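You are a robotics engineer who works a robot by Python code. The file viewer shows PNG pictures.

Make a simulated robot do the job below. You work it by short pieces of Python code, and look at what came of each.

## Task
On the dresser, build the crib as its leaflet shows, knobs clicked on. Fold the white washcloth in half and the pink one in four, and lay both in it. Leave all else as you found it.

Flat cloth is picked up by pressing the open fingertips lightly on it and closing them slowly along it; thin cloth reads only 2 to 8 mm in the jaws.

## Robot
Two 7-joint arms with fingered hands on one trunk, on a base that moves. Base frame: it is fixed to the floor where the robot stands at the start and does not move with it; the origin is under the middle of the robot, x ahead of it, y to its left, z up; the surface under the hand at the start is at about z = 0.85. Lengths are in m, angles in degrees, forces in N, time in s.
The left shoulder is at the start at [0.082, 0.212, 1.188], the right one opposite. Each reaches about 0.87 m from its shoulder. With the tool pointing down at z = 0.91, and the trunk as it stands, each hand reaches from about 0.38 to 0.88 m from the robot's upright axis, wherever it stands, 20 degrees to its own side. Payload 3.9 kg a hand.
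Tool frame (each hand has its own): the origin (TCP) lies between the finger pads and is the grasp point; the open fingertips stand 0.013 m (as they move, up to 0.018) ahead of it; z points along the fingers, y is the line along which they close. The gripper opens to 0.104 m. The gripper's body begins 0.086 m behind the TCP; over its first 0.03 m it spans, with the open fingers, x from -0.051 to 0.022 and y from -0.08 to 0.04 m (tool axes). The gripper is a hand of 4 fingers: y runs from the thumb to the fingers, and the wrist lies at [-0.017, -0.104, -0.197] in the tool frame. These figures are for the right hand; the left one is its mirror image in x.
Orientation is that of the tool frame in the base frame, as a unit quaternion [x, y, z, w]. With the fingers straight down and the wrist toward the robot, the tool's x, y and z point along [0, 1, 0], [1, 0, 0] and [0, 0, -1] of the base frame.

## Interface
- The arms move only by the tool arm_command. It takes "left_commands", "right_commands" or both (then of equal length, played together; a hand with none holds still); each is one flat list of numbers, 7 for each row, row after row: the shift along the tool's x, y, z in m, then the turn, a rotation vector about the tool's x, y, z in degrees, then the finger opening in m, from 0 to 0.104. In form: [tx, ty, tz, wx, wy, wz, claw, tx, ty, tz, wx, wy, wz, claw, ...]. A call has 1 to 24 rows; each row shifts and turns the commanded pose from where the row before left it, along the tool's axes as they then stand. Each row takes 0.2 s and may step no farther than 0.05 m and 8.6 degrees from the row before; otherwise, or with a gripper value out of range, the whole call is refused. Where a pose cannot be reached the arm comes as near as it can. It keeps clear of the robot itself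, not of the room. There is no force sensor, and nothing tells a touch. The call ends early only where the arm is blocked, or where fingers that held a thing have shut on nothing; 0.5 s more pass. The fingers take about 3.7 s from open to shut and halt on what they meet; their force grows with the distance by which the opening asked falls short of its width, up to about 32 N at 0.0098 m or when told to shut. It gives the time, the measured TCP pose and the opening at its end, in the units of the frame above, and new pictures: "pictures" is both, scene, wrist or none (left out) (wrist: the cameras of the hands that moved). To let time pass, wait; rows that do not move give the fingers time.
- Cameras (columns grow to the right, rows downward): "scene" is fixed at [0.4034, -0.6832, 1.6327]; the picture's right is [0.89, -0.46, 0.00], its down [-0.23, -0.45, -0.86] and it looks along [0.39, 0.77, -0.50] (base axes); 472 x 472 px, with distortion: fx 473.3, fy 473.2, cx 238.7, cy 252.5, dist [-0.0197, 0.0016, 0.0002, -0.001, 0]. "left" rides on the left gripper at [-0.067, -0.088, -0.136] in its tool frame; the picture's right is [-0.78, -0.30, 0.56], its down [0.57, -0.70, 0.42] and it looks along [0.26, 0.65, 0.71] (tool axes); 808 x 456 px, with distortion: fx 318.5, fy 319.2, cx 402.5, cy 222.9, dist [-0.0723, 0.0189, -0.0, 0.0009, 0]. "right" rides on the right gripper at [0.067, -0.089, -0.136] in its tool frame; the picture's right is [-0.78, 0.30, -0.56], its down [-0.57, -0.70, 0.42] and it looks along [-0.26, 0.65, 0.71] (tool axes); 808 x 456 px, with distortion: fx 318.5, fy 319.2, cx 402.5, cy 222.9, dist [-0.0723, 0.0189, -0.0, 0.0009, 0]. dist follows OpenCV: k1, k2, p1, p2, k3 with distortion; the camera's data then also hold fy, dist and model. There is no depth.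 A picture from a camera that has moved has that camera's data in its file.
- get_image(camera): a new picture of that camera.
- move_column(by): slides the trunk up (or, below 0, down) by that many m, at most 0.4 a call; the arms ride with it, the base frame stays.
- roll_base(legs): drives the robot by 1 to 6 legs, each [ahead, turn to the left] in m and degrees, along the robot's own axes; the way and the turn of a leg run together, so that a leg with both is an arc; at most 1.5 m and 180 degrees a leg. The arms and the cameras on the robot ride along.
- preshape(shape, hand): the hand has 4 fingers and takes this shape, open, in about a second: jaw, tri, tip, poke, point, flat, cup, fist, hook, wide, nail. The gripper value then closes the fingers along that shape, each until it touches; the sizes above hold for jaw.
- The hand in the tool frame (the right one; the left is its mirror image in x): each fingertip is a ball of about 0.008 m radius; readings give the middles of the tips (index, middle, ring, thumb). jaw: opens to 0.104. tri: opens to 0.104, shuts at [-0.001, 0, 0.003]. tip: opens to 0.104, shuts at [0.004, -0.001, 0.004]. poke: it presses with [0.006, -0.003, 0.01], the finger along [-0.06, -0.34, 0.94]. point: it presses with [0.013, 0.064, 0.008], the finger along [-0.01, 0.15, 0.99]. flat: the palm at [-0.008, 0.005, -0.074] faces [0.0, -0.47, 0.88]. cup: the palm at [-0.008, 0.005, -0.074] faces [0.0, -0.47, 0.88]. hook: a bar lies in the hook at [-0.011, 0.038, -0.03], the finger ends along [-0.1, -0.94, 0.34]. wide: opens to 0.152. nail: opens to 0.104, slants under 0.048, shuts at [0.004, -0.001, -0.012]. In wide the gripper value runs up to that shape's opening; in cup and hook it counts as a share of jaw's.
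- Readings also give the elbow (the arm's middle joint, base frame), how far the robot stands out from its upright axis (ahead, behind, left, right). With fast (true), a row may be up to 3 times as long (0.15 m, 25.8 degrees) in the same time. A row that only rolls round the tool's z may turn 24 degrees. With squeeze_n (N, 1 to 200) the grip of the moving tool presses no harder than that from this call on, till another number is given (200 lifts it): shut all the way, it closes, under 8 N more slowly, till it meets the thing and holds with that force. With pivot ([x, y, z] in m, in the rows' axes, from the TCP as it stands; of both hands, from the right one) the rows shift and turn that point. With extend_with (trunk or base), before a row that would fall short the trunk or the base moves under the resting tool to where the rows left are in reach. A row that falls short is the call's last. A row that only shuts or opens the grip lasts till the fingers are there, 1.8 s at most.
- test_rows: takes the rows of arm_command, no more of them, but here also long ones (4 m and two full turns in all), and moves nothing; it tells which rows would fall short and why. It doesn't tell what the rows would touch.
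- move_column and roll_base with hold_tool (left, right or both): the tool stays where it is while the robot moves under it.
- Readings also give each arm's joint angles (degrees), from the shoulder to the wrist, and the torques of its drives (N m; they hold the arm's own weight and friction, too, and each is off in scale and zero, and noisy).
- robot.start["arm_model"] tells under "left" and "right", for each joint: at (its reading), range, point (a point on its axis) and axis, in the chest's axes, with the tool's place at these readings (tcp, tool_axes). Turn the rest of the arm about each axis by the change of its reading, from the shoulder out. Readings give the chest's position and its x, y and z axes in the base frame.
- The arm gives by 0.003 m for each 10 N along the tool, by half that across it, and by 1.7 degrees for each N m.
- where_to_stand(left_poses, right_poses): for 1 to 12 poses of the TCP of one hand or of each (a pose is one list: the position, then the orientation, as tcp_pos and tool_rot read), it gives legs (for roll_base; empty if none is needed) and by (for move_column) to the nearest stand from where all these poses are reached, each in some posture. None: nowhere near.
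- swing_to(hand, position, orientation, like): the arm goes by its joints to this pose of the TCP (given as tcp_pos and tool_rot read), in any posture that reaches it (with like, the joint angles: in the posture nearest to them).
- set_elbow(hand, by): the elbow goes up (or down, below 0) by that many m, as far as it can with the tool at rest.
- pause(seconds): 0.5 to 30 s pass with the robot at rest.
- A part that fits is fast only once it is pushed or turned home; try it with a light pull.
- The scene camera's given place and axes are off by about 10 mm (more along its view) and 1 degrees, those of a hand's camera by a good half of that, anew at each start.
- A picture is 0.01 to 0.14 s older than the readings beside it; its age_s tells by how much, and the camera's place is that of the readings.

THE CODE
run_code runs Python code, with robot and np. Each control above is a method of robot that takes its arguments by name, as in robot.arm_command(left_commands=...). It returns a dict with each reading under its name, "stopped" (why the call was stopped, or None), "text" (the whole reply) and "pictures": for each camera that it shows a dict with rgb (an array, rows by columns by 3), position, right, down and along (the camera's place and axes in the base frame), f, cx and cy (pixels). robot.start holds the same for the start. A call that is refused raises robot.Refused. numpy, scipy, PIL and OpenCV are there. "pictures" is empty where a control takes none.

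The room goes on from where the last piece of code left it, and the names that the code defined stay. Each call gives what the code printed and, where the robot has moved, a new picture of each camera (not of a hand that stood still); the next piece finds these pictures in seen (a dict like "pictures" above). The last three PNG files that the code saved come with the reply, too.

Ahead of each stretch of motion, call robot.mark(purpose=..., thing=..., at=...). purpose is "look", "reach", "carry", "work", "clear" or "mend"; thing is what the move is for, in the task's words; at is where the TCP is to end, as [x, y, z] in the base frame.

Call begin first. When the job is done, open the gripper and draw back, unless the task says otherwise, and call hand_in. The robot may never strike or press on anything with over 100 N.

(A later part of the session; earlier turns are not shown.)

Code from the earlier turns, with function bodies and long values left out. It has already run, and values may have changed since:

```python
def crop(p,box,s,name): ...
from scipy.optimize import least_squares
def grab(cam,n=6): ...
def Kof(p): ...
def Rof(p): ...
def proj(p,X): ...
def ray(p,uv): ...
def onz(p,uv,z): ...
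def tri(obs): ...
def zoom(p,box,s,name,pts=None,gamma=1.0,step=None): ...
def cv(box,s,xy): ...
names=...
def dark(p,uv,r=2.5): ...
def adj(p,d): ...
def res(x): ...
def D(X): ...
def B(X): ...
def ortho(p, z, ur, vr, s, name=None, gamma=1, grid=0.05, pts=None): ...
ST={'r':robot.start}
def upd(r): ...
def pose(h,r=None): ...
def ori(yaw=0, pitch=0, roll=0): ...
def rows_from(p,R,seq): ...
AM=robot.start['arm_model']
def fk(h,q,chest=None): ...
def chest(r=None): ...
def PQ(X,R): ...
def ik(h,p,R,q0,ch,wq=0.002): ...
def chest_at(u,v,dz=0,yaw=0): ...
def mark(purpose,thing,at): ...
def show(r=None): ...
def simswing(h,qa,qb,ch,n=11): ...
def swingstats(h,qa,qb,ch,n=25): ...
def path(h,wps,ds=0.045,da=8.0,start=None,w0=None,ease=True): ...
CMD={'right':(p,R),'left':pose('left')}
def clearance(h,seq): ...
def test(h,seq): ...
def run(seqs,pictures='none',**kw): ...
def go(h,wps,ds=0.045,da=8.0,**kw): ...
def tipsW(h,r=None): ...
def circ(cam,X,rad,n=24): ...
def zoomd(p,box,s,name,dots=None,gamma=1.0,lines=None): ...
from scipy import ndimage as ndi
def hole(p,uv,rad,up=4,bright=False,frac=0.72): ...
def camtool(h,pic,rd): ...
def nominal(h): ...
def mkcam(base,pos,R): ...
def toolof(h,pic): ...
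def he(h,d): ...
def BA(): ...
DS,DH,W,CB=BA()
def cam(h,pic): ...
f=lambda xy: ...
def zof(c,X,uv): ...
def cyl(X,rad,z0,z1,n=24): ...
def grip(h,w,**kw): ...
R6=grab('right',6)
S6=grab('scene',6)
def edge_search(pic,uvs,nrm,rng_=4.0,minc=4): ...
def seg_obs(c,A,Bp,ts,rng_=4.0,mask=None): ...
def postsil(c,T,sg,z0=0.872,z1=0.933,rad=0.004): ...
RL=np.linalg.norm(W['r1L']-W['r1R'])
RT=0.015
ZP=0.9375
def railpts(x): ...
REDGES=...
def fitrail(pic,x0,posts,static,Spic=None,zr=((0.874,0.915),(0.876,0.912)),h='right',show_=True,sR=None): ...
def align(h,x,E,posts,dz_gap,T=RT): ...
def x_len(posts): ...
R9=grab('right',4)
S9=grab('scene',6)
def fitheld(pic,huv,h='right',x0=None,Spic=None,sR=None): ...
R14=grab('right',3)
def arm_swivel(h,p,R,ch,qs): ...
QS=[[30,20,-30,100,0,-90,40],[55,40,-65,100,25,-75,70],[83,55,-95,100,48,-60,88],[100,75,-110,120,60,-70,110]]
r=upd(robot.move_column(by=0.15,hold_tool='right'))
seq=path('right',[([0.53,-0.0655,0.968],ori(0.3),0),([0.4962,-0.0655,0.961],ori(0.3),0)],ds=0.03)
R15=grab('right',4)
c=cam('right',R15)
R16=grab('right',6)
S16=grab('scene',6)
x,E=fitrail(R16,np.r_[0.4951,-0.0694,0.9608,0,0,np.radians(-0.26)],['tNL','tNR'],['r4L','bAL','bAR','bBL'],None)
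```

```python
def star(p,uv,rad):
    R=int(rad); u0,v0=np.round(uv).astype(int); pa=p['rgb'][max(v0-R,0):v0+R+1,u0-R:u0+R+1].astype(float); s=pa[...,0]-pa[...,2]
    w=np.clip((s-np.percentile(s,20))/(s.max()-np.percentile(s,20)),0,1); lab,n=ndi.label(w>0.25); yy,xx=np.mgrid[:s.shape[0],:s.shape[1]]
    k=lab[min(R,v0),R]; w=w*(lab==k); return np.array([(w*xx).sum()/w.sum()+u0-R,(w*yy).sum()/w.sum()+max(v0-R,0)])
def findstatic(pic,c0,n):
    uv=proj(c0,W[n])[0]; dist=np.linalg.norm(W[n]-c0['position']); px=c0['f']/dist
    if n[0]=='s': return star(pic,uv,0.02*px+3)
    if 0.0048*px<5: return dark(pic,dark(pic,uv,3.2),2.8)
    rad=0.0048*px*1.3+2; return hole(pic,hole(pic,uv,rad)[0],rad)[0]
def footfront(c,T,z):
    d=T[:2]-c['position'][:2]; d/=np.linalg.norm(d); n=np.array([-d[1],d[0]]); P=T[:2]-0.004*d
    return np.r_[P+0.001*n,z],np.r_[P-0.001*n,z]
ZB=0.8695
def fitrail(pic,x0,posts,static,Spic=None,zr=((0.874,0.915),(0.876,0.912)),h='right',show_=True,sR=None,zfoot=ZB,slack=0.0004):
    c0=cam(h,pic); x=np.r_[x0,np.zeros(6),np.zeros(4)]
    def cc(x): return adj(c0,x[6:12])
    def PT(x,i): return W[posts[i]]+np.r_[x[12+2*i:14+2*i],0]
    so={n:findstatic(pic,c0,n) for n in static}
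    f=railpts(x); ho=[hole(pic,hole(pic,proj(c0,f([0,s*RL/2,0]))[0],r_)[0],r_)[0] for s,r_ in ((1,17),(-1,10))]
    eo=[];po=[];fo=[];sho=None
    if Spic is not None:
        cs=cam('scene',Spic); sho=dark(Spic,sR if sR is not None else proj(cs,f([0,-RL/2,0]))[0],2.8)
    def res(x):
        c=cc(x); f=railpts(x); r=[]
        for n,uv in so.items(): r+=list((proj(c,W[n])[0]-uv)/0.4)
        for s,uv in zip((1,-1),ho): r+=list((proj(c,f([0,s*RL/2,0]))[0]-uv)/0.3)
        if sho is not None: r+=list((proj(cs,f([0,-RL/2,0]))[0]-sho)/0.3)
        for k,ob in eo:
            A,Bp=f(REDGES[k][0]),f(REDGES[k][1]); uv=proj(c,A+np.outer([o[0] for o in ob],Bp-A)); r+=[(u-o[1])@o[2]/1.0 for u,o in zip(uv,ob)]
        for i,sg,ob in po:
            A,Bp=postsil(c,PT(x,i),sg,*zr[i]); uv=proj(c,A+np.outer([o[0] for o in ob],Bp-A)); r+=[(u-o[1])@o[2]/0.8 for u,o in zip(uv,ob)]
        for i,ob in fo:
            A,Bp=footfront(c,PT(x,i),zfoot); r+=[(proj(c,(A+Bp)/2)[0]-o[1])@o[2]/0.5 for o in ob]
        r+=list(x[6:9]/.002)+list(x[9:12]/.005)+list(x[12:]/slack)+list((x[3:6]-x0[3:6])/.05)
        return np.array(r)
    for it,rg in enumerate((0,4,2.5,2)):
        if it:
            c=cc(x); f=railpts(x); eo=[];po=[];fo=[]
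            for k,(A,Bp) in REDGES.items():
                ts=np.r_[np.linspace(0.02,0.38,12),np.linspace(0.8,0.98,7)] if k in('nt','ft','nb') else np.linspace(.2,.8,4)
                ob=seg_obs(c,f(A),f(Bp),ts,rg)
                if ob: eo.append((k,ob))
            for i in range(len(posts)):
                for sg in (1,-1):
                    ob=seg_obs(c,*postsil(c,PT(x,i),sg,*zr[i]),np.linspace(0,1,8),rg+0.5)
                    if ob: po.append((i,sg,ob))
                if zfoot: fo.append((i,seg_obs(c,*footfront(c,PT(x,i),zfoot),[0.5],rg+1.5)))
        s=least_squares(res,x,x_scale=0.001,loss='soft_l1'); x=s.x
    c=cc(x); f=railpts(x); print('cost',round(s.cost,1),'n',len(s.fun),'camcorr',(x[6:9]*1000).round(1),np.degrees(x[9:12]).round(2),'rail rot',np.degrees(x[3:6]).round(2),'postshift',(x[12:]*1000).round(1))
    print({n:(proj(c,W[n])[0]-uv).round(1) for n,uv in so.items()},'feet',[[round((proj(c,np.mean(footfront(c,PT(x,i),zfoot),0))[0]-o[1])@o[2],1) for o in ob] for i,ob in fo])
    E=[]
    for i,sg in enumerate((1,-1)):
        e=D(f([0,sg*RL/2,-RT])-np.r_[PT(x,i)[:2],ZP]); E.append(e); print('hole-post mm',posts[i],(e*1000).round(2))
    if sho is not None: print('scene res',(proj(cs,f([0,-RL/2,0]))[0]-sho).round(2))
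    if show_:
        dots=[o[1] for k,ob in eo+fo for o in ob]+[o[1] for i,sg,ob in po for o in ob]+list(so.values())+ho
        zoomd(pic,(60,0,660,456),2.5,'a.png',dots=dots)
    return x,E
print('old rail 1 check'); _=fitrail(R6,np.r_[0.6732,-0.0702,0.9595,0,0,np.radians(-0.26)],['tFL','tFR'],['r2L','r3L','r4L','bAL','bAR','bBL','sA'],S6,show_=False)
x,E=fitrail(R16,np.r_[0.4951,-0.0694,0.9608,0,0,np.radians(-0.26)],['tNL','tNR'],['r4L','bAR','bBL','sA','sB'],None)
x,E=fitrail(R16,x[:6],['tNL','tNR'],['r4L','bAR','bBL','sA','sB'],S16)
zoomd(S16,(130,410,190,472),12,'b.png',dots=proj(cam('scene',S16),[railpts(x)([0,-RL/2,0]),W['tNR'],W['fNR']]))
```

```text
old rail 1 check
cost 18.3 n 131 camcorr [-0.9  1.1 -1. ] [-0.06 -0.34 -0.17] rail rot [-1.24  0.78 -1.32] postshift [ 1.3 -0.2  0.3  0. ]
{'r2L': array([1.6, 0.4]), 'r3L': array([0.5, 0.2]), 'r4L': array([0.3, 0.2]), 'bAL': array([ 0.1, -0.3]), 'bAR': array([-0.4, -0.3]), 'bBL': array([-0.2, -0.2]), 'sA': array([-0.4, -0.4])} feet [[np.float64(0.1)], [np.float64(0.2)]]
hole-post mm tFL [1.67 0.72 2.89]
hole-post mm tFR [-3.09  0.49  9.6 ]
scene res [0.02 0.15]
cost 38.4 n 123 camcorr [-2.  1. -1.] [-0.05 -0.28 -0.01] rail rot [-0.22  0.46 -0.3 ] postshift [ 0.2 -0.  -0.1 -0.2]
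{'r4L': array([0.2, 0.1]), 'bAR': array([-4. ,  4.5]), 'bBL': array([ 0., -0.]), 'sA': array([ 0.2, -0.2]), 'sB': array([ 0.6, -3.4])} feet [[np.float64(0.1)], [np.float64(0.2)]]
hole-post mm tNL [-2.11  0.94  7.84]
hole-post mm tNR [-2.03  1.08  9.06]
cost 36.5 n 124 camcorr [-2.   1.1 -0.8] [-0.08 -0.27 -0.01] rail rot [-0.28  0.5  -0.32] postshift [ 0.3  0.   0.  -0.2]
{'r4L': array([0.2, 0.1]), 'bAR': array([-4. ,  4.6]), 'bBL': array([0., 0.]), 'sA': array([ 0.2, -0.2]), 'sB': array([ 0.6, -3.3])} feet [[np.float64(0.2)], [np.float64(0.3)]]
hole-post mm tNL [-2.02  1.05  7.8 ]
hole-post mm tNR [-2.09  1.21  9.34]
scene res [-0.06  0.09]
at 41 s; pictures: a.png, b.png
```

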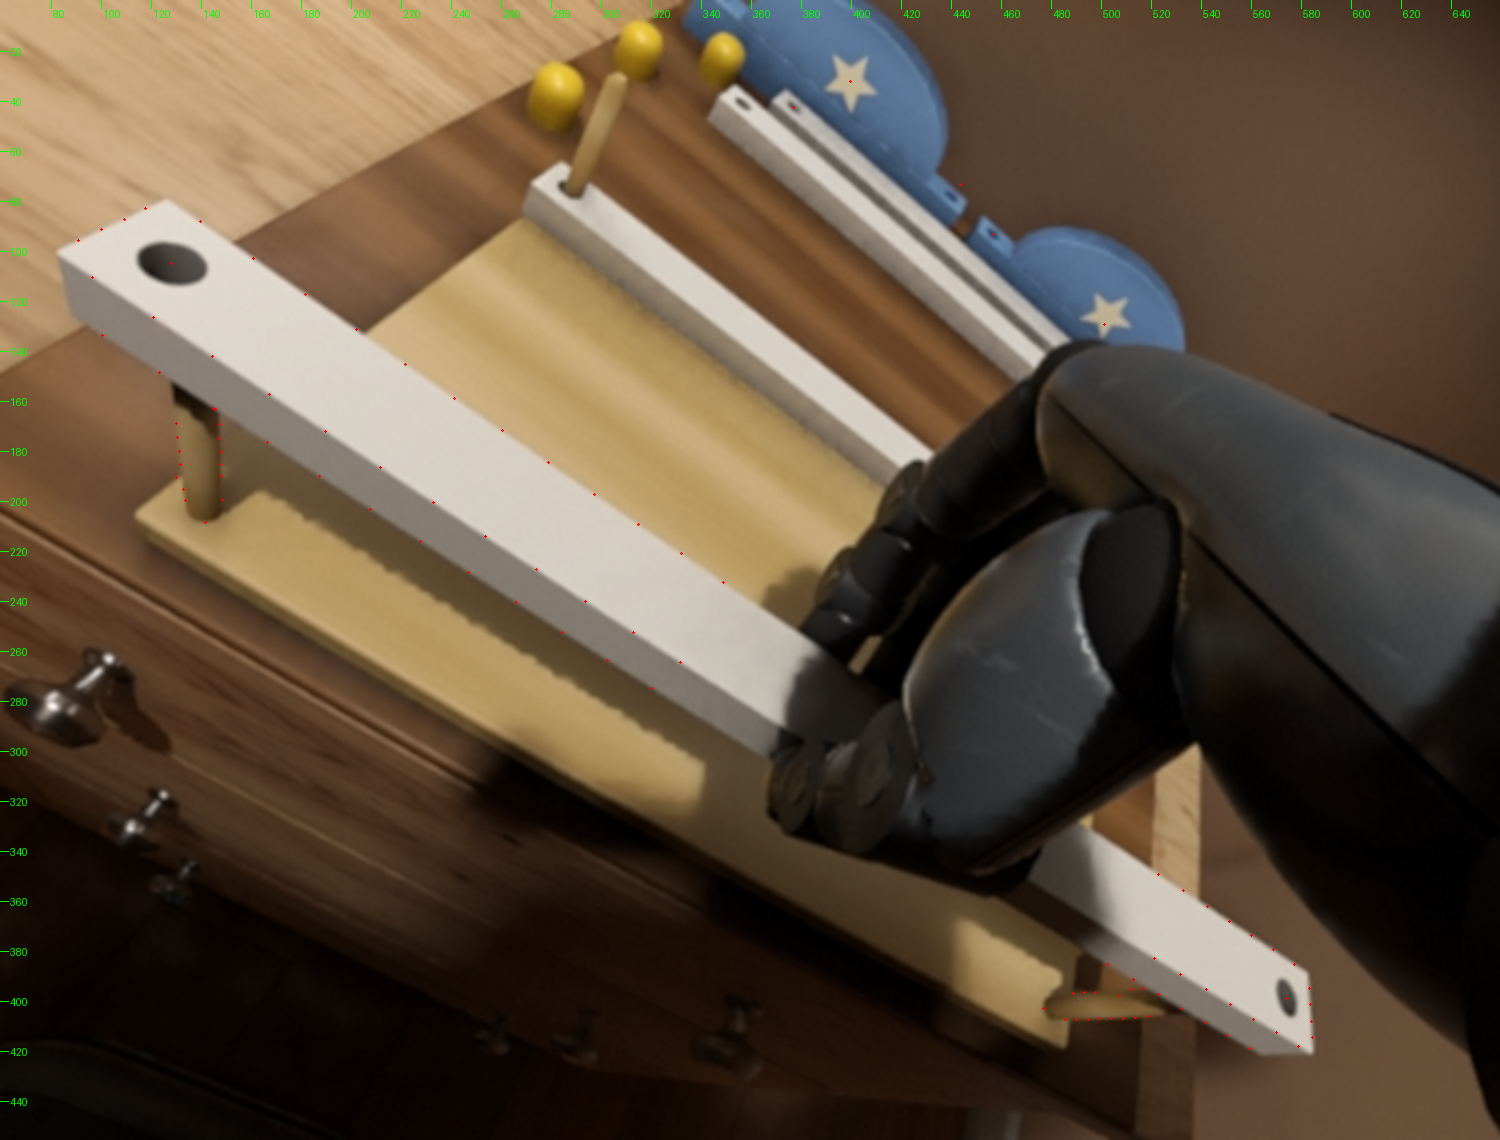

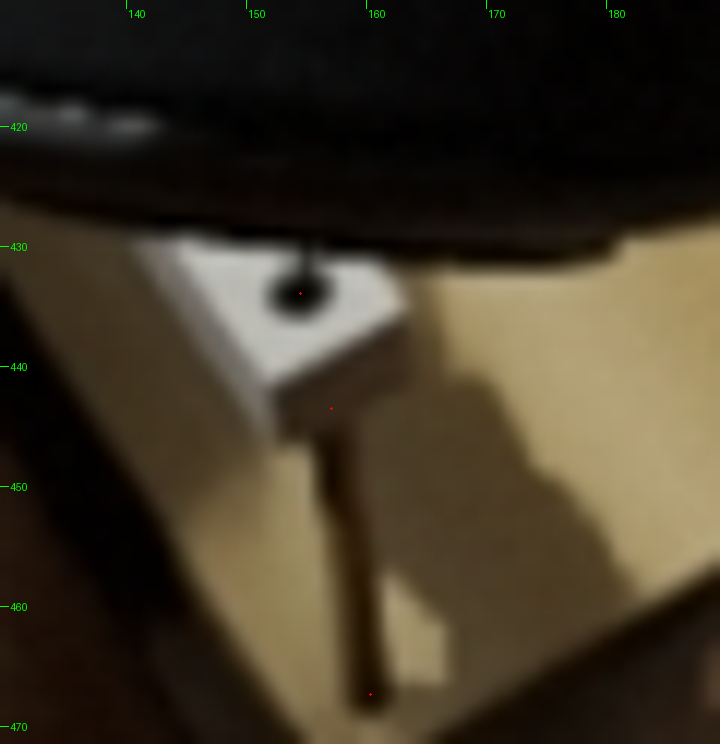

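```python
Xa,Ra=align('right',x,E,['tNL','tNR'],0.0); Xa=Xa+[-0.0002,0,0]; print(Xa)
go('right',[(Xa+[0,0,0.004],Ra,0),(Xa+[0,0,-0.012],Ra,0)],ds=0.004)
R17=grab('right',3)
zoom(R17,(60,50,640,456),2.4,'a.png')
```

```text
[ 0.49792093 -0.0667025   0.9524696 ]
right at [ 0.4972 -0.0666  0.9408] err mm [-0.7  0.1  0.3] deg [ 0.17  0.14 -0.13] w 0.0153 q [69.6, 54.5, -113.3, 139.9, 10.7, -81.7, 121.3] elb [ 0.44 -0.41  1.27] t 42.7
at 43 s; pictures: scene, right, a.png
```

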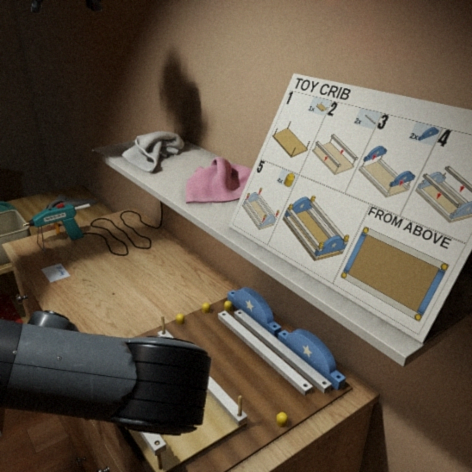

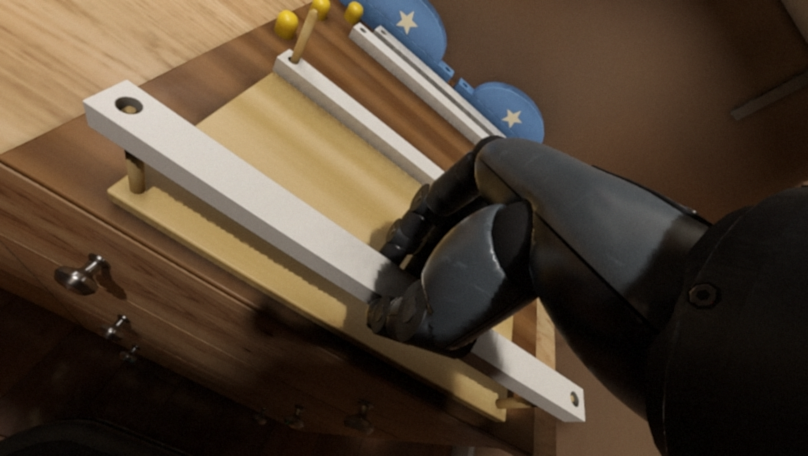

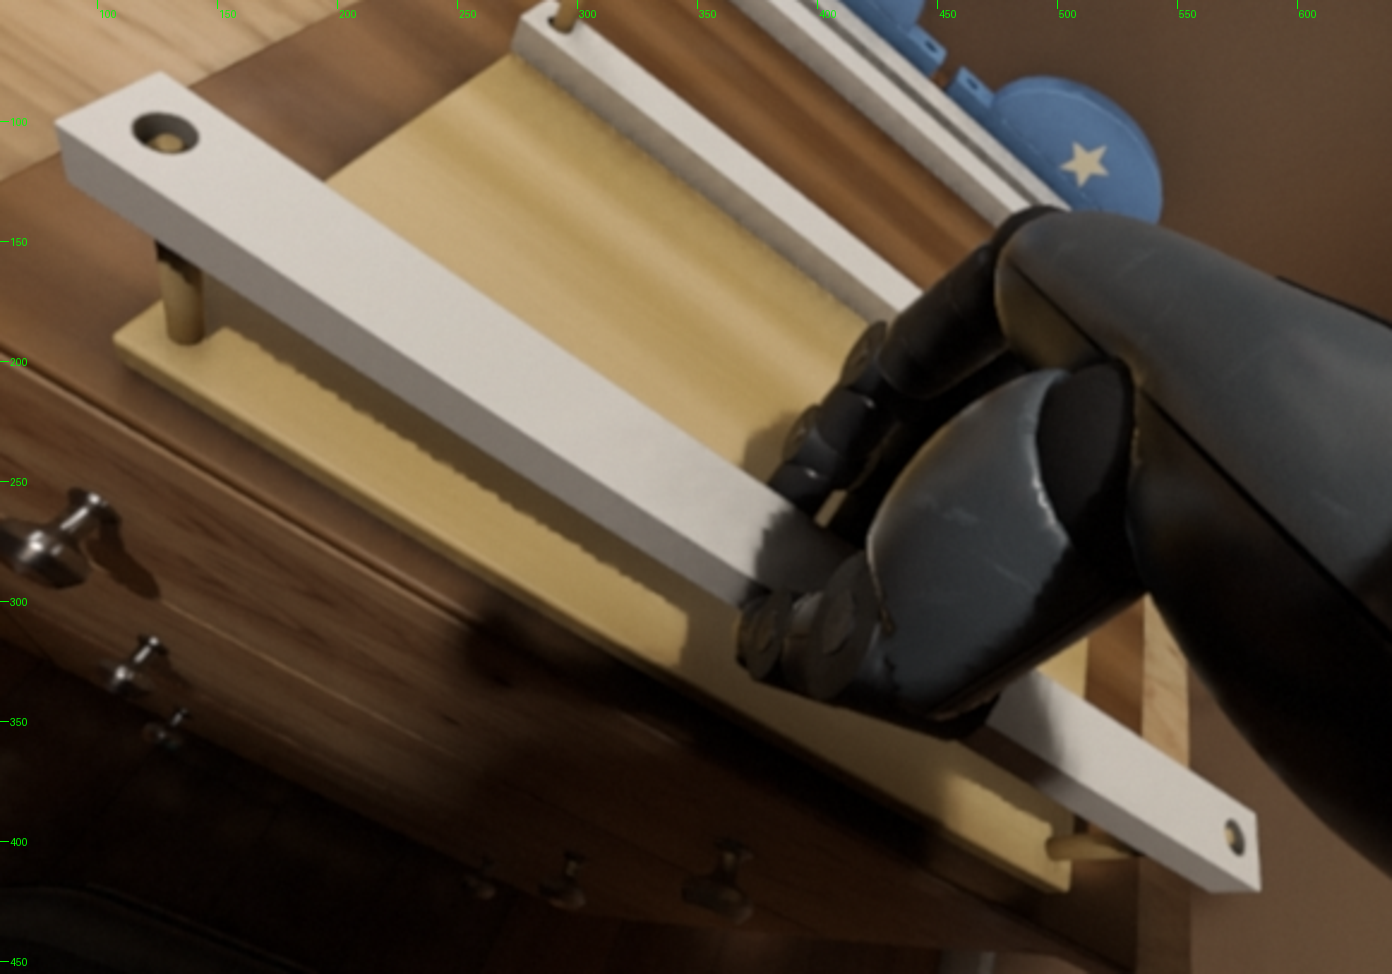

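```python
go('right',[(Xa+[-0.0003,0,-0.0665],Ra,0)],ds=0.012)
mark('clear','second crib rail',Xa+[0,0,-0.03])
grip('right',0.033)
R18=grab('right',3)
# arch height, from the front face's outline in R3
c=CB['R3']; uF=D(W['bAL'])[0]-0.011
def onu(c,uv,u):
    d=D(ray(c,uv)); p=D(c['position']); return p+d*(u-p[0])/d[0]
c9=cam('right',R9)
for xy in ((553,92),(600,80),(660,90),(720,120),(770,165),(805,220),(815,262)): print(onu(c9,cv((0,0),1.8,xy),uF).round(4))
cs=cam('scene',S9); d=D(ray(cs,(251.6,324))); p=D(cs['position']); print('ring knuckle rel',(p+d*(-0.056-p[1])/d[1]-[0.7766,-0.0203,0.9]).round(3))
ortho(cam('right',R15),0.851,(0.8,1.05),(-0.1,0.4),2500,'a.png',grid=0.025)
```

```text
right at [ 0.4969 -0.0668  0.8859] err mm [-0.7 -0.1 -0.1] deg [ 0.1   0.23 -0.21] w 0.0153 q [64.8, 49.9, -116.5, 131.2, 4.8, -78.5, 123.9] elb [ 0.44 -0.39  1.24] t 44.1
right at [ 0.4969 -0.0669  0.8858] err mm [-0.8 -0.2 -0.2] deg [ 0.09  0.07 -0.21] w 0.0309 q [64.7, 49.9, -116.4, 131.2, 4.7, -78.5, 123.9] elb [ 0.44 -0.39  1.24] t 45.5
[0.8993 0.105  0.8958]
[0.8993 0.0909 0.9132]
[0.8993 0.0701 0.926 ]
[0.8993 0.046  0.9325]
[0.8993 0.0209 0.932 ]
[ 0.8993 -0.0041  0.924 ]
[ 0.8993 -0.0201  0.9122]
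ring knuckle rel [ 0.058 -0.036  0.026]
at 46 s; pictures: scene, right, a.png
```

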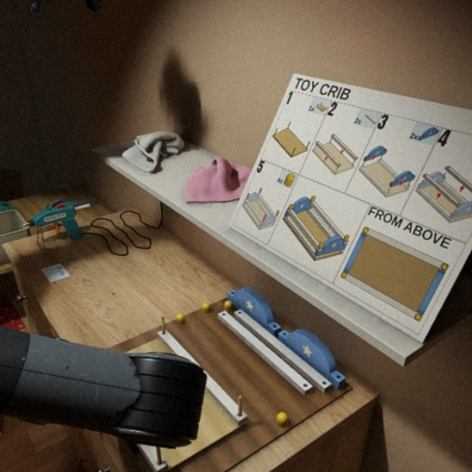

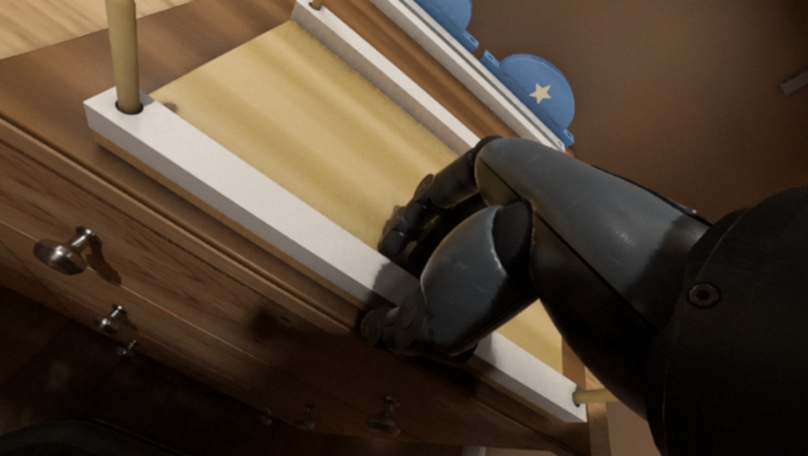

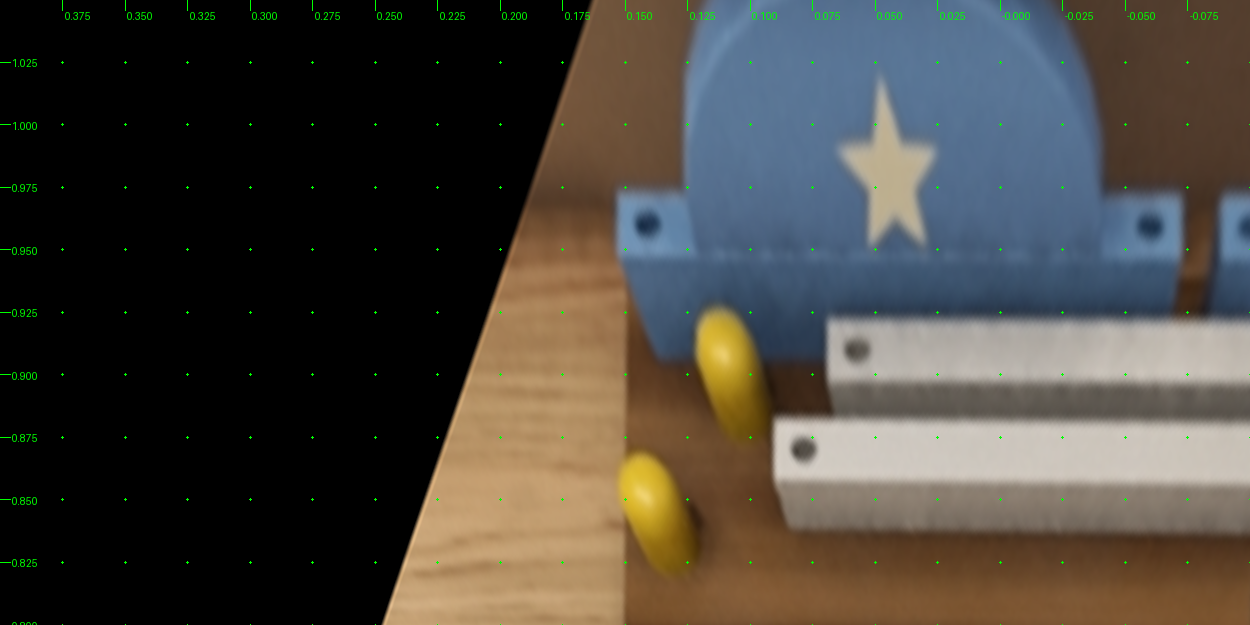

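```python
def testw(h,wps,start=None):
    seq=[(B(X),R,w) for X,R,w in wps]
    return robot.test_rows(**{h+'_commands':rows_from(*CMD[h],seq)})['text'].split('\n')[0]
pre=[([0.50,-0.07,0.93],ori(0,5),0.033),([0.65,-0.12,0.96],ori(0,22),0.033),([0.885,-0.174,0.95],ori(0,25),0.04),([0.909,-0.174,0.912],ori(0,13),0.033),([0.905,-0.174,0.935],ori(0,13),0),([0.78,-0.17,0.95],ori(0,13),0),([0.70,-0.15,1.01],ori(25,13),0)]
print(testw('right',pre+[([0.5835,-0.224,1.0],ori(90,13),0),([0.5835,-0.224,0.94],ori(90,13),0)]))
print(testw('right',pre+[([0.5848,0.0845,1.0],ori(90,13),0),([0.5848,0.0845,0.94],ori(90,13),0)]))
# follow the same way with my own solver, to see the joints
ch=chest(); 
for tgt in ([0.5835,-0.224],[0.5848,0.0845]):
    q=np.array(ST['r']['right_joint angles'])
    for p,R,w in path('right',pre+[(tgt+[1.0],ori(90,13),0),(tgt+[0.94],ori(90,13),0)],ds=0.045,da=8)[1::2]:
        q,e=ik('right',p,R,q,ch); pts=D(fk('right',q,ch)[2]); print(D(p).round(2),q.round(0),round(e,2),pts[3].round(2),pts[5].round(2))
    print()
```

```text
every row is in reach
every row is in reach
[ 0.51 -0.08  0.94] [  67.   55. -115.  138.   -0.  -85.  123.] 0.0 [ 0.43 -0.41  1.25] [ 0.38 -0.09  1.12]
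[ 0.59 -0.1   0.96] [  69.   60. -114.  131.   -5.  -76.  122.] 0.0 [ 0.42 -0.43  1.28] [ 0.44 -0.12  1.12]
[ 0.68 -0.13  0.96] [  71.   61. -112.  119.   -8.  -66.  123.] 0.0 [ 0.42 -0.43  1.29] [ 0.5  -0.14  1.1 ]
[ 0.76 -0.15  0.96] [  73.   57. -110.  103.   -5.  -53.  123.] 0.0 [ 0.44 -0.41  1.29] [ 0.59 -0.16  1.1 ]
[ 0.84 -0.17  0.95] [  73.   51. -109.   84.   -3.  -41.  123.] 0.0 [ 0.45 -0.38  1.28] [ 0.67 -0.18  1.09]
[ 0.89 -0.17  0.94] [  73.   43. -109.   68.    2.  -31.  120.] 0.0 [ 0.47 -0.35  1.26] [ 0.72 -0.19  1.09]
[ 0.9  -0.17  0.94] [  75.   38. -109.   61.   29.  -26.   98.] 0.0 [ 0.48 -0.33  1.26] [ 0.76 -0.19  1.1 ]
[ 0.83 -0.17  0.94] [  76.   51. -109.   86.   17.  -37.  108.] 0.0 [ 0.46 -0.38  1.29] [ 0.69 -0.19  1.11]
[ 0.76 -0.17  0.96] [  76.   62. -110.  104.    9.  -41.  110.] 0.0 [ 0.43 -0.42  1.31] [ 0.62 -0.2   1.13]
[ 0.72 -0.15  1.  ] [  79.   72. -110.  115.    6.  -32.  100.] 0.0 [ 0.39 -0.45  1.34] [ 0.58 -0.22  1.17]
[ 0.68 -0.15  1.01] [  79.   78. -110.  118.    2.  -19.   93.] 0.0 [ 0.37 -0.47  1.35] [ 0.57 -0.24  1.18]
[ 0.65 -0.16  1.01] [  77.   84. -111.  118.   -5.   -3.   88.] 0.0 [ 0.34 -0.49  1.35] [ 0.56 -0.28  1.18]
[ 0.62 -0.19  1.01] [  76.   89. -111.  115.   -7.   14.   79.] 0.0 [ 0.32 -0.5   1.36] [ 0.56 -0.32  1.18]
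[ 0.6  -0.21  1.01] [  75.   90. -112.  110.  -11.   30.   72.] 0.0 [ 0.31 -0.5   1.36] [ 0.57 -0.36  1.17]
[ 0.58 -0.22  1.  ] [  75.   87. -112.  103.  -15.   44.   66.] 0.0 [ 0.33 -0.49  1.35] [ 0.59 -0.37  1.17]
[ 0.58 -0.22  0.94] [  71.   80. -114.   96.   -9.   44.   56.] 0.0 [ 0.35 -0.48  1.33] [ 0.6  -0.37  1.11]

[ 0.51 -0.08  0.94] [  67.   55. -115.  138.   -0.  -85.  123.] 0.0 [ 0.43 -0.41  1.25] [ 0.38 -0.09  1.12]
[ 0.59 -0.1   0.96] [  69.   60. -114.  131.   -5.  -76.  122.] 0.0 [ 0.42 -0.43  1.28] [ 0.44 -0.12  1.12]
[ 0.68 -0.13  0.96] [  71.   61. -112.  119.   -8.  -66.  123.] 0.0 [ 0.42 -0.43  1.29] [ 0.5  -0.14  1.1 ]
[ 0.76 -0.15  0.96] [  73.   57. -110.  103.   -5.  -53.  123.] 0.0 [ 0.44 -0.41  1.29] [ 0.59 -0.16  1.1 ]
[ 0.84 -0.17  0.95] [  73.   51. -109.   84.   -3.  -41.  123.] 0.0 [ 0.45 -0.38  1.28] [ 0.67 -0.18  1.09]
[ 0.89 -0.17  0.94] [  73.   43. -109.   68.    2.  -31.  120.] 0.0 [ 0.47 -0.35  1.26] [ 0.72 -0.19  1.09]
[ 0.9  -0.17  0.94] [  75.   38. -109.   61.   29.  -26.   98.] 0.0 [ 0.48 -0.33  1.26] [ 0.76 -0.19  1.1 ]
[ 0.83 -0.17  0.94] [  76.   51. -109.   86.   17.  -37.  108.] 0.0 [ 0.46 -0.38  1.29] [ 0.69 -0.19  1.11]
[ 0.76 -0.17  0.96] [  76.   62. -110.  104.    9.  -41.  110.] 0.0 [ 0.43 -0.42  1.31] [ 0.62 -0.2   1.13]
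[ 0.72 -0.16  1.  ] [  79.   73. -110.  115.    6.  -32.  100.] 0.0 [ 0.39 -0.45  1.34] [ 0.58 -0.22  1.17]
[ 0.68 -0.14  1.01] [  79.   77. -110.  119.    3.  -21.   93.] 0.0 [ 0.37 -0.47  1.35] [ 0.57 -0.23  1.18]
[ 0.65 -0.08  1.01] [  79.   74. -110.  121.    3.  -15.   86.] 0.0 [ 0.39 -0.46  1.34] [ 0.56 -0.2   1.18]
[ 0.62 -0.01  1.01] [  82.   65. -110.  120.    9.  -12.   76.] 0.0 [ 0.42 -0.43  1.34] [ 0.56 -0.15  1.18]
[0.59 0.05 1.01] [  87.   54. -112.  115.   19.   -5.   65.] 0.0 [ 0.46 -0.38  1.34] [ 0.57 -0.1   1.17]
[0.59 0.08 1.  ] [  92.   45. -117.  105.    7.   10.   75.] 0.0 [ 0.48 -0.34  1.35] [ 0.59 -0.06  1.17]
[0.58 0.08 0.94] [  84.   40. -117.   97.   12.   12.   63.] 0.0 [ 0.48 -0.32  1.31] [ 0.6  -0.06  1.11]
at 46 s; pictures: scene
```

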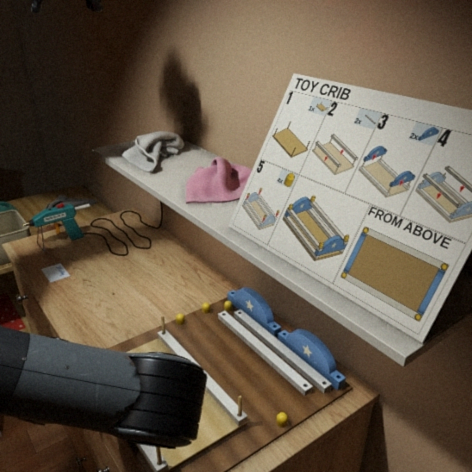

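```python
mark('reach','right end board',[0.909,-0.174,0.912])
go('right',[([0.50,-0.068,0.925],ori(0,3),0.033),([0.66,-0.12,0.955],ori(0,20),0.04)])
r=upd(robot.set_elbow(hand='right',by=-0.17)); show()
pre=[([0.80,-0.165,0.955],ori(0,25),0.04),([0.885,-0.174,0.95],ori(0,25),0.04),([0.909,-0.174,0.912],ori(0,13),0.033),([0.905,-0.174,0.935],ori(0,13),0),([0.78,-0.17,0.95],ori(0,13),0),([0.70,-0.15,1.01],ori(25,13),0)]
print(testw('right',pre+[([0.5835,-0.224,1.0],ori(90,13),0),([0.5835,-0.224,0.94],ori(90,13),0)]))
```

```text
right at [ 0.6596 -0.1199  0.9555] err mm [-0.4  0.1  0.5] deg [-0.13  0.23  0.07] w 0.0375 q [72.2, 59.9, -113.7, 120.7, -5.5, -67.3, 123.1] elb [ 0.43 -0.42  1.29] t 47.5
left [0.6398 0.2992 1.5857] ypr [ 0.18 -0.03  0.32] w 0.1038 q [143.7, 79.3, -93.0, 77.1, 107.7, -98.3, 28.1] elb [0.299 0.394 1.533]
right [ 0.6599 -0.1198  0.9555] ypr [ -0.05 -19.93  -0.12] w 0.0375 q [24.1, 50.6, -63.4, 118.2, -14.6, -66.7, 85.0] elb [ 0.315 -0.432  1.127]
t 49.3 base [ 0.122 -0.014] 0.28 chest [ 0.12  -0.011  1.302] stopped None
every row is in reach
at 49 s; pictures: scene, right
```

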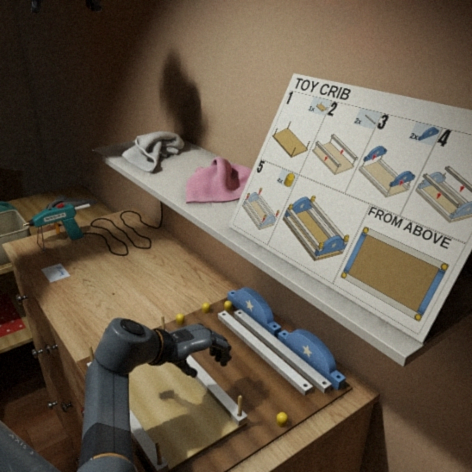

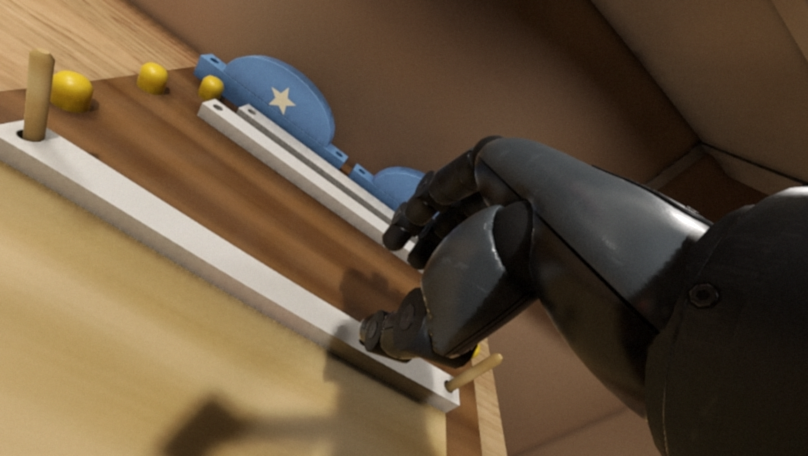

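```python
go('right',[([0.80,-0.165,0.95],ori(0,24),0.04),([0.88,-0.1745,0.945],ori(-0.2,24),0.04),([0.9085,-0.1745,0.936],ori(-0.2,20),0.036)],ds=0.04)
R19=grab('right',4); S19=grab('scene',4); c=cam('right',R19)
zoomd(c,(0,0,808,456),1.8,'a.png',dots=proj(c,[W[n] for n in names]),gamma=.7)
zoomd(S19,(230,230,400,400),6,'b.png',dots=proj(cam('scene',S19),sum([circ(cam('scene',S19),X,0.008) for X in tipsW('right')],[])),gamma=.6)
```

```text
right at [ 0.9081 -0.1753  0.9359] err mm [-0.4 -0.8 -0.1] deg [ 0.01 -0.02 -0.2 ] w 0.0348 q [50.0, 32.6, -63.5, 59.5, 5.9, -34.2, 74.6] elb [ 0.43 -0.33  1.16] t 51.5
at 52 s; pictures: scene, right, a.png, b.png
```

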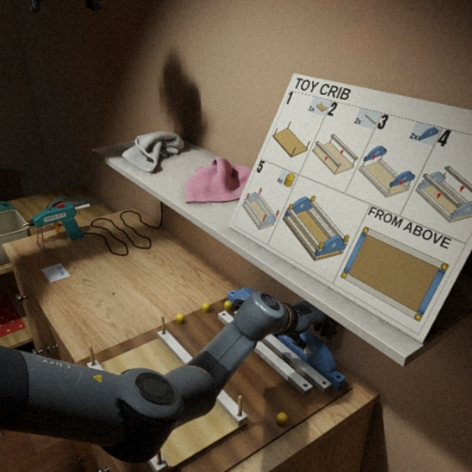

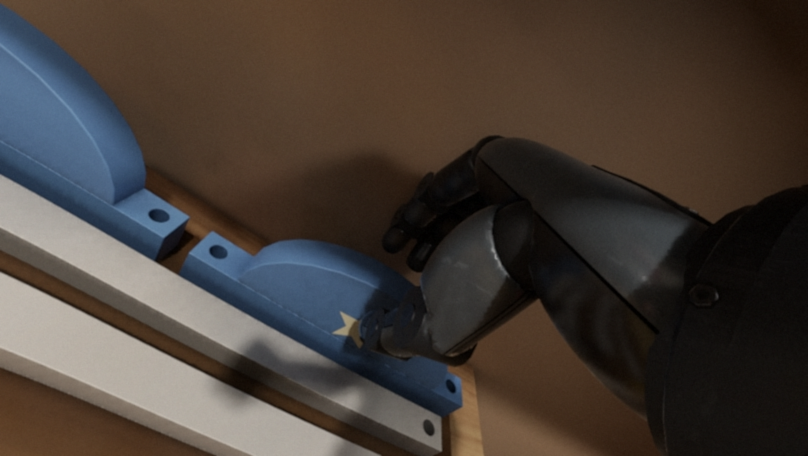

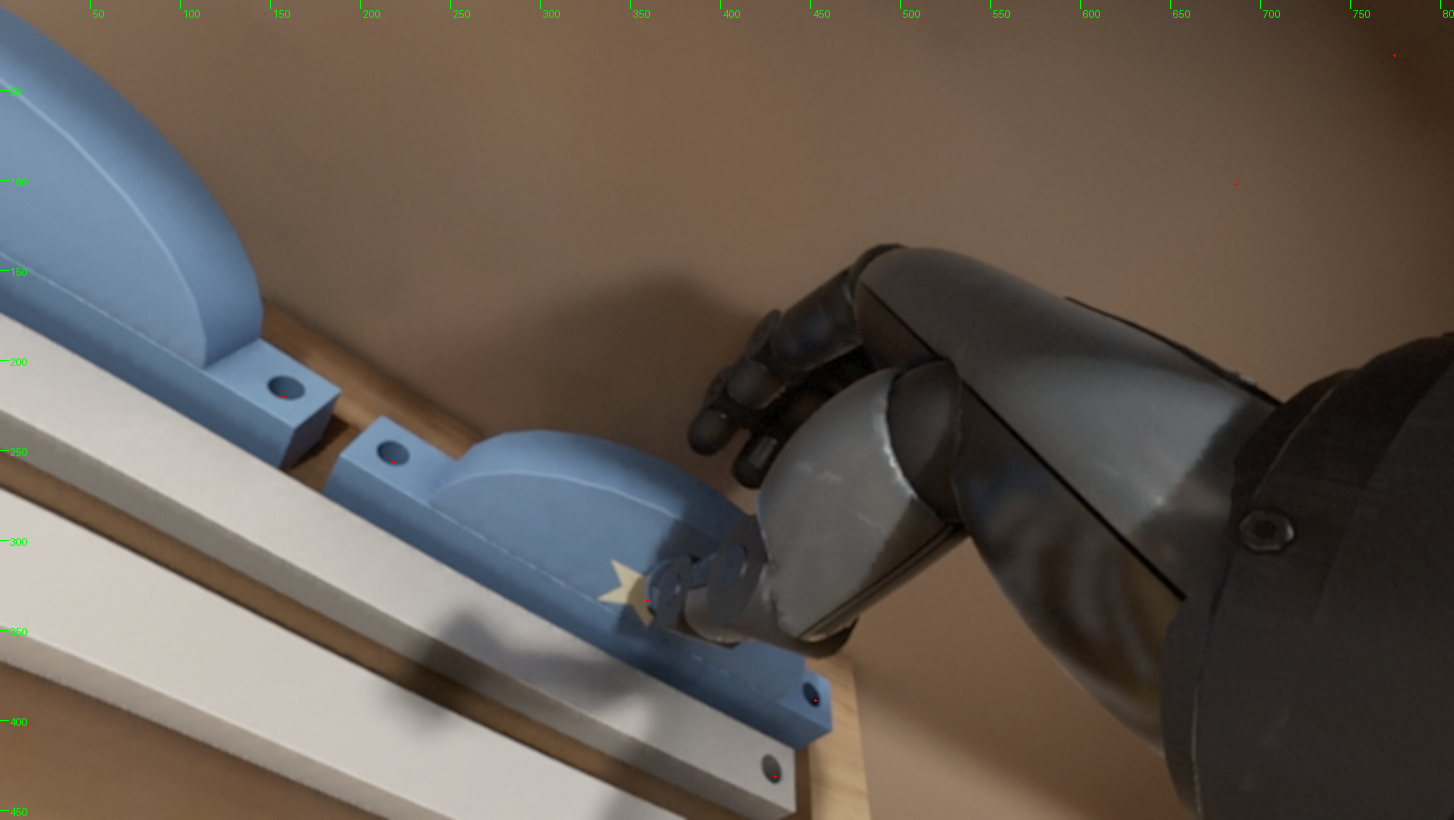

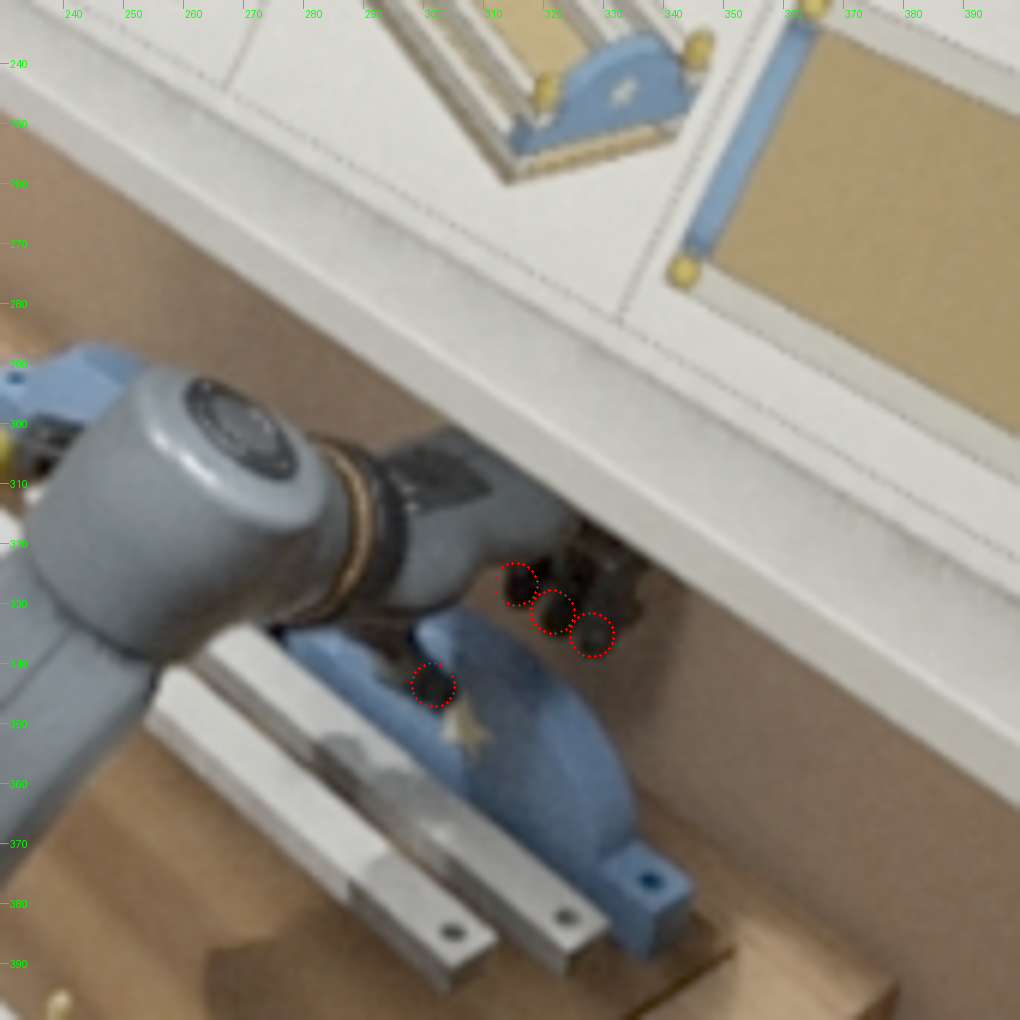

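```python
def pnp(h,pic,obs,sig=0.5):
    c0=cam(h,pic)
    def res(d):
        c=adj(c0,d); return np.r_[np.concatenate([(proj(c,W[n])[0]-uv)/sig for n,uv in obs.items()]),d[:3]/.003,d[3:]/.006]
    s=least_squares(res,np.zeros(6),x_scale=.001); d=s.x; p,R=pose(h)
    off=d[:3]+np.cross(d[3:],p-c0['position'])
    print('true-told at TCP (dresser mm)',(D(off)*1000).round(1),'deg',D(np.degrees(d[3:])).round(2),'res',(s.fun[:-6]*sig).round(1)); return D(off),adj(c0,d)
ob={n:hole(R19,hole(R19,uv,r_)[0],r_)[0] for n,uv,r_ in (('bAR',(158,215),12),('bBL',(218,251),11),('bBR',(450.5,385),7),('r4R',(428,427),9))}
off,_=pnp('right',R19,ob)
G=np.array([0.9092,-0.1783+0.004,0.912])-off
go('right',[(G+[0,0,0.012],ori(-0.2,16),0.033),(G,ori(-0.2,13),0.033)],ds=0.012,da=4)
r=grip('right',0.0,squeeze_n=18); print(r['right_fingertips'])
R20=grab('right',4); S20=grab('scene',4)
```

```text
true-told at TCP (dresser mm) [-2.  -1.4 -0. ] deg [-0.2   0.05  0.23] res [-0.2 -0.   0.3  0.2  0.2 -0.3 -0.2  0.1]
right at [ 0.911  -0.1727  0.9123] err mm [-0.2  0.2  0.3] deg [ 0.18 -0.06 -0.1 ] w 0.0315 q [54.2, 28.8, -66.8, 51.8, 20.6, -33.9, 65.0] elb [ 0.45 -0.31  1.17] t 52.7
right at [ 0.9108 -0.1727  0.9119] err mm [-0.4  0.2 -0.1] deg [ 0.18 -0.06 -0.1 ] w 0.0165 q [54.2, 28.8, -66.8, 51.8, 20.7, -33.9, 65.0] elb [ 0.45 -0.31  1.17] t 54.2
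[[0.0076, 0.0128, 0.0039], [-0.0108, 0.0149, 0.0029], [-0.0313, 0.0122, 0.0003], [0.0005, -0.0193, 0.002]]
at 54 s; pictures: scene, right
```

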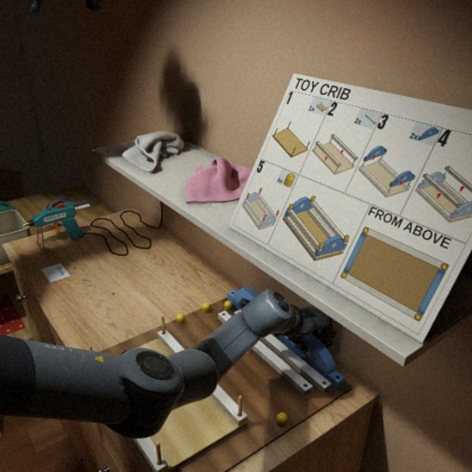

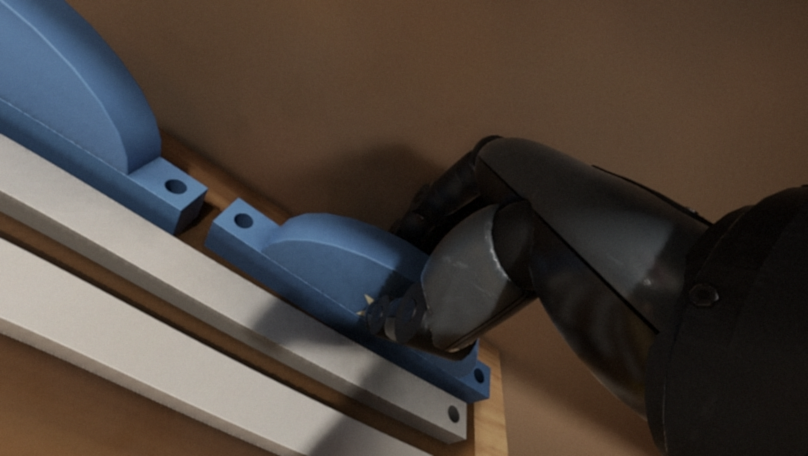

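```python
mark('carry','right end board',[0.5795,-0.224,0.94])
seq=path('right',[(G+[-0.001,0,0.022],ori(-0.2,13),0),([0.87,-0.173,0.944],ori(0,13),0),([0.79,-0.172,0.955],ori(2,13),0),([0.72,-0.175,1.005],ori(15,13),0),([0.63,-0.20,1.015],ori(60,13),0),([0.5795,-0.224,1.006],ori(89.75,13),0)],ds=0.035,da=7)
print(len(seq),test('right',seq),clearance('right',seq))
run({'right':seq})
R21=grab('right',6); S21=grab('scene',6); c=cam('right',R21)
zoomd(c,(0,0,808,456),1.8,'a.png',dots=proj(c,[W[n] for n in names[8:]]),gamma=.7)
```

```text
18 every row is in reach 0.032
right at [ 0.5793 -0.2239  1.0063] err mm [-0.2  0.1  0.3] deg [ 0.   -0.21  0.04] w 0.0159 q [52.9, 88.3, -67.3, 112.7, 140.8, -50.0, -80.2] elb [ 0.31 -0.5   1.33] t 58.4
at 58 s; pictures: scene, right, a.png
```

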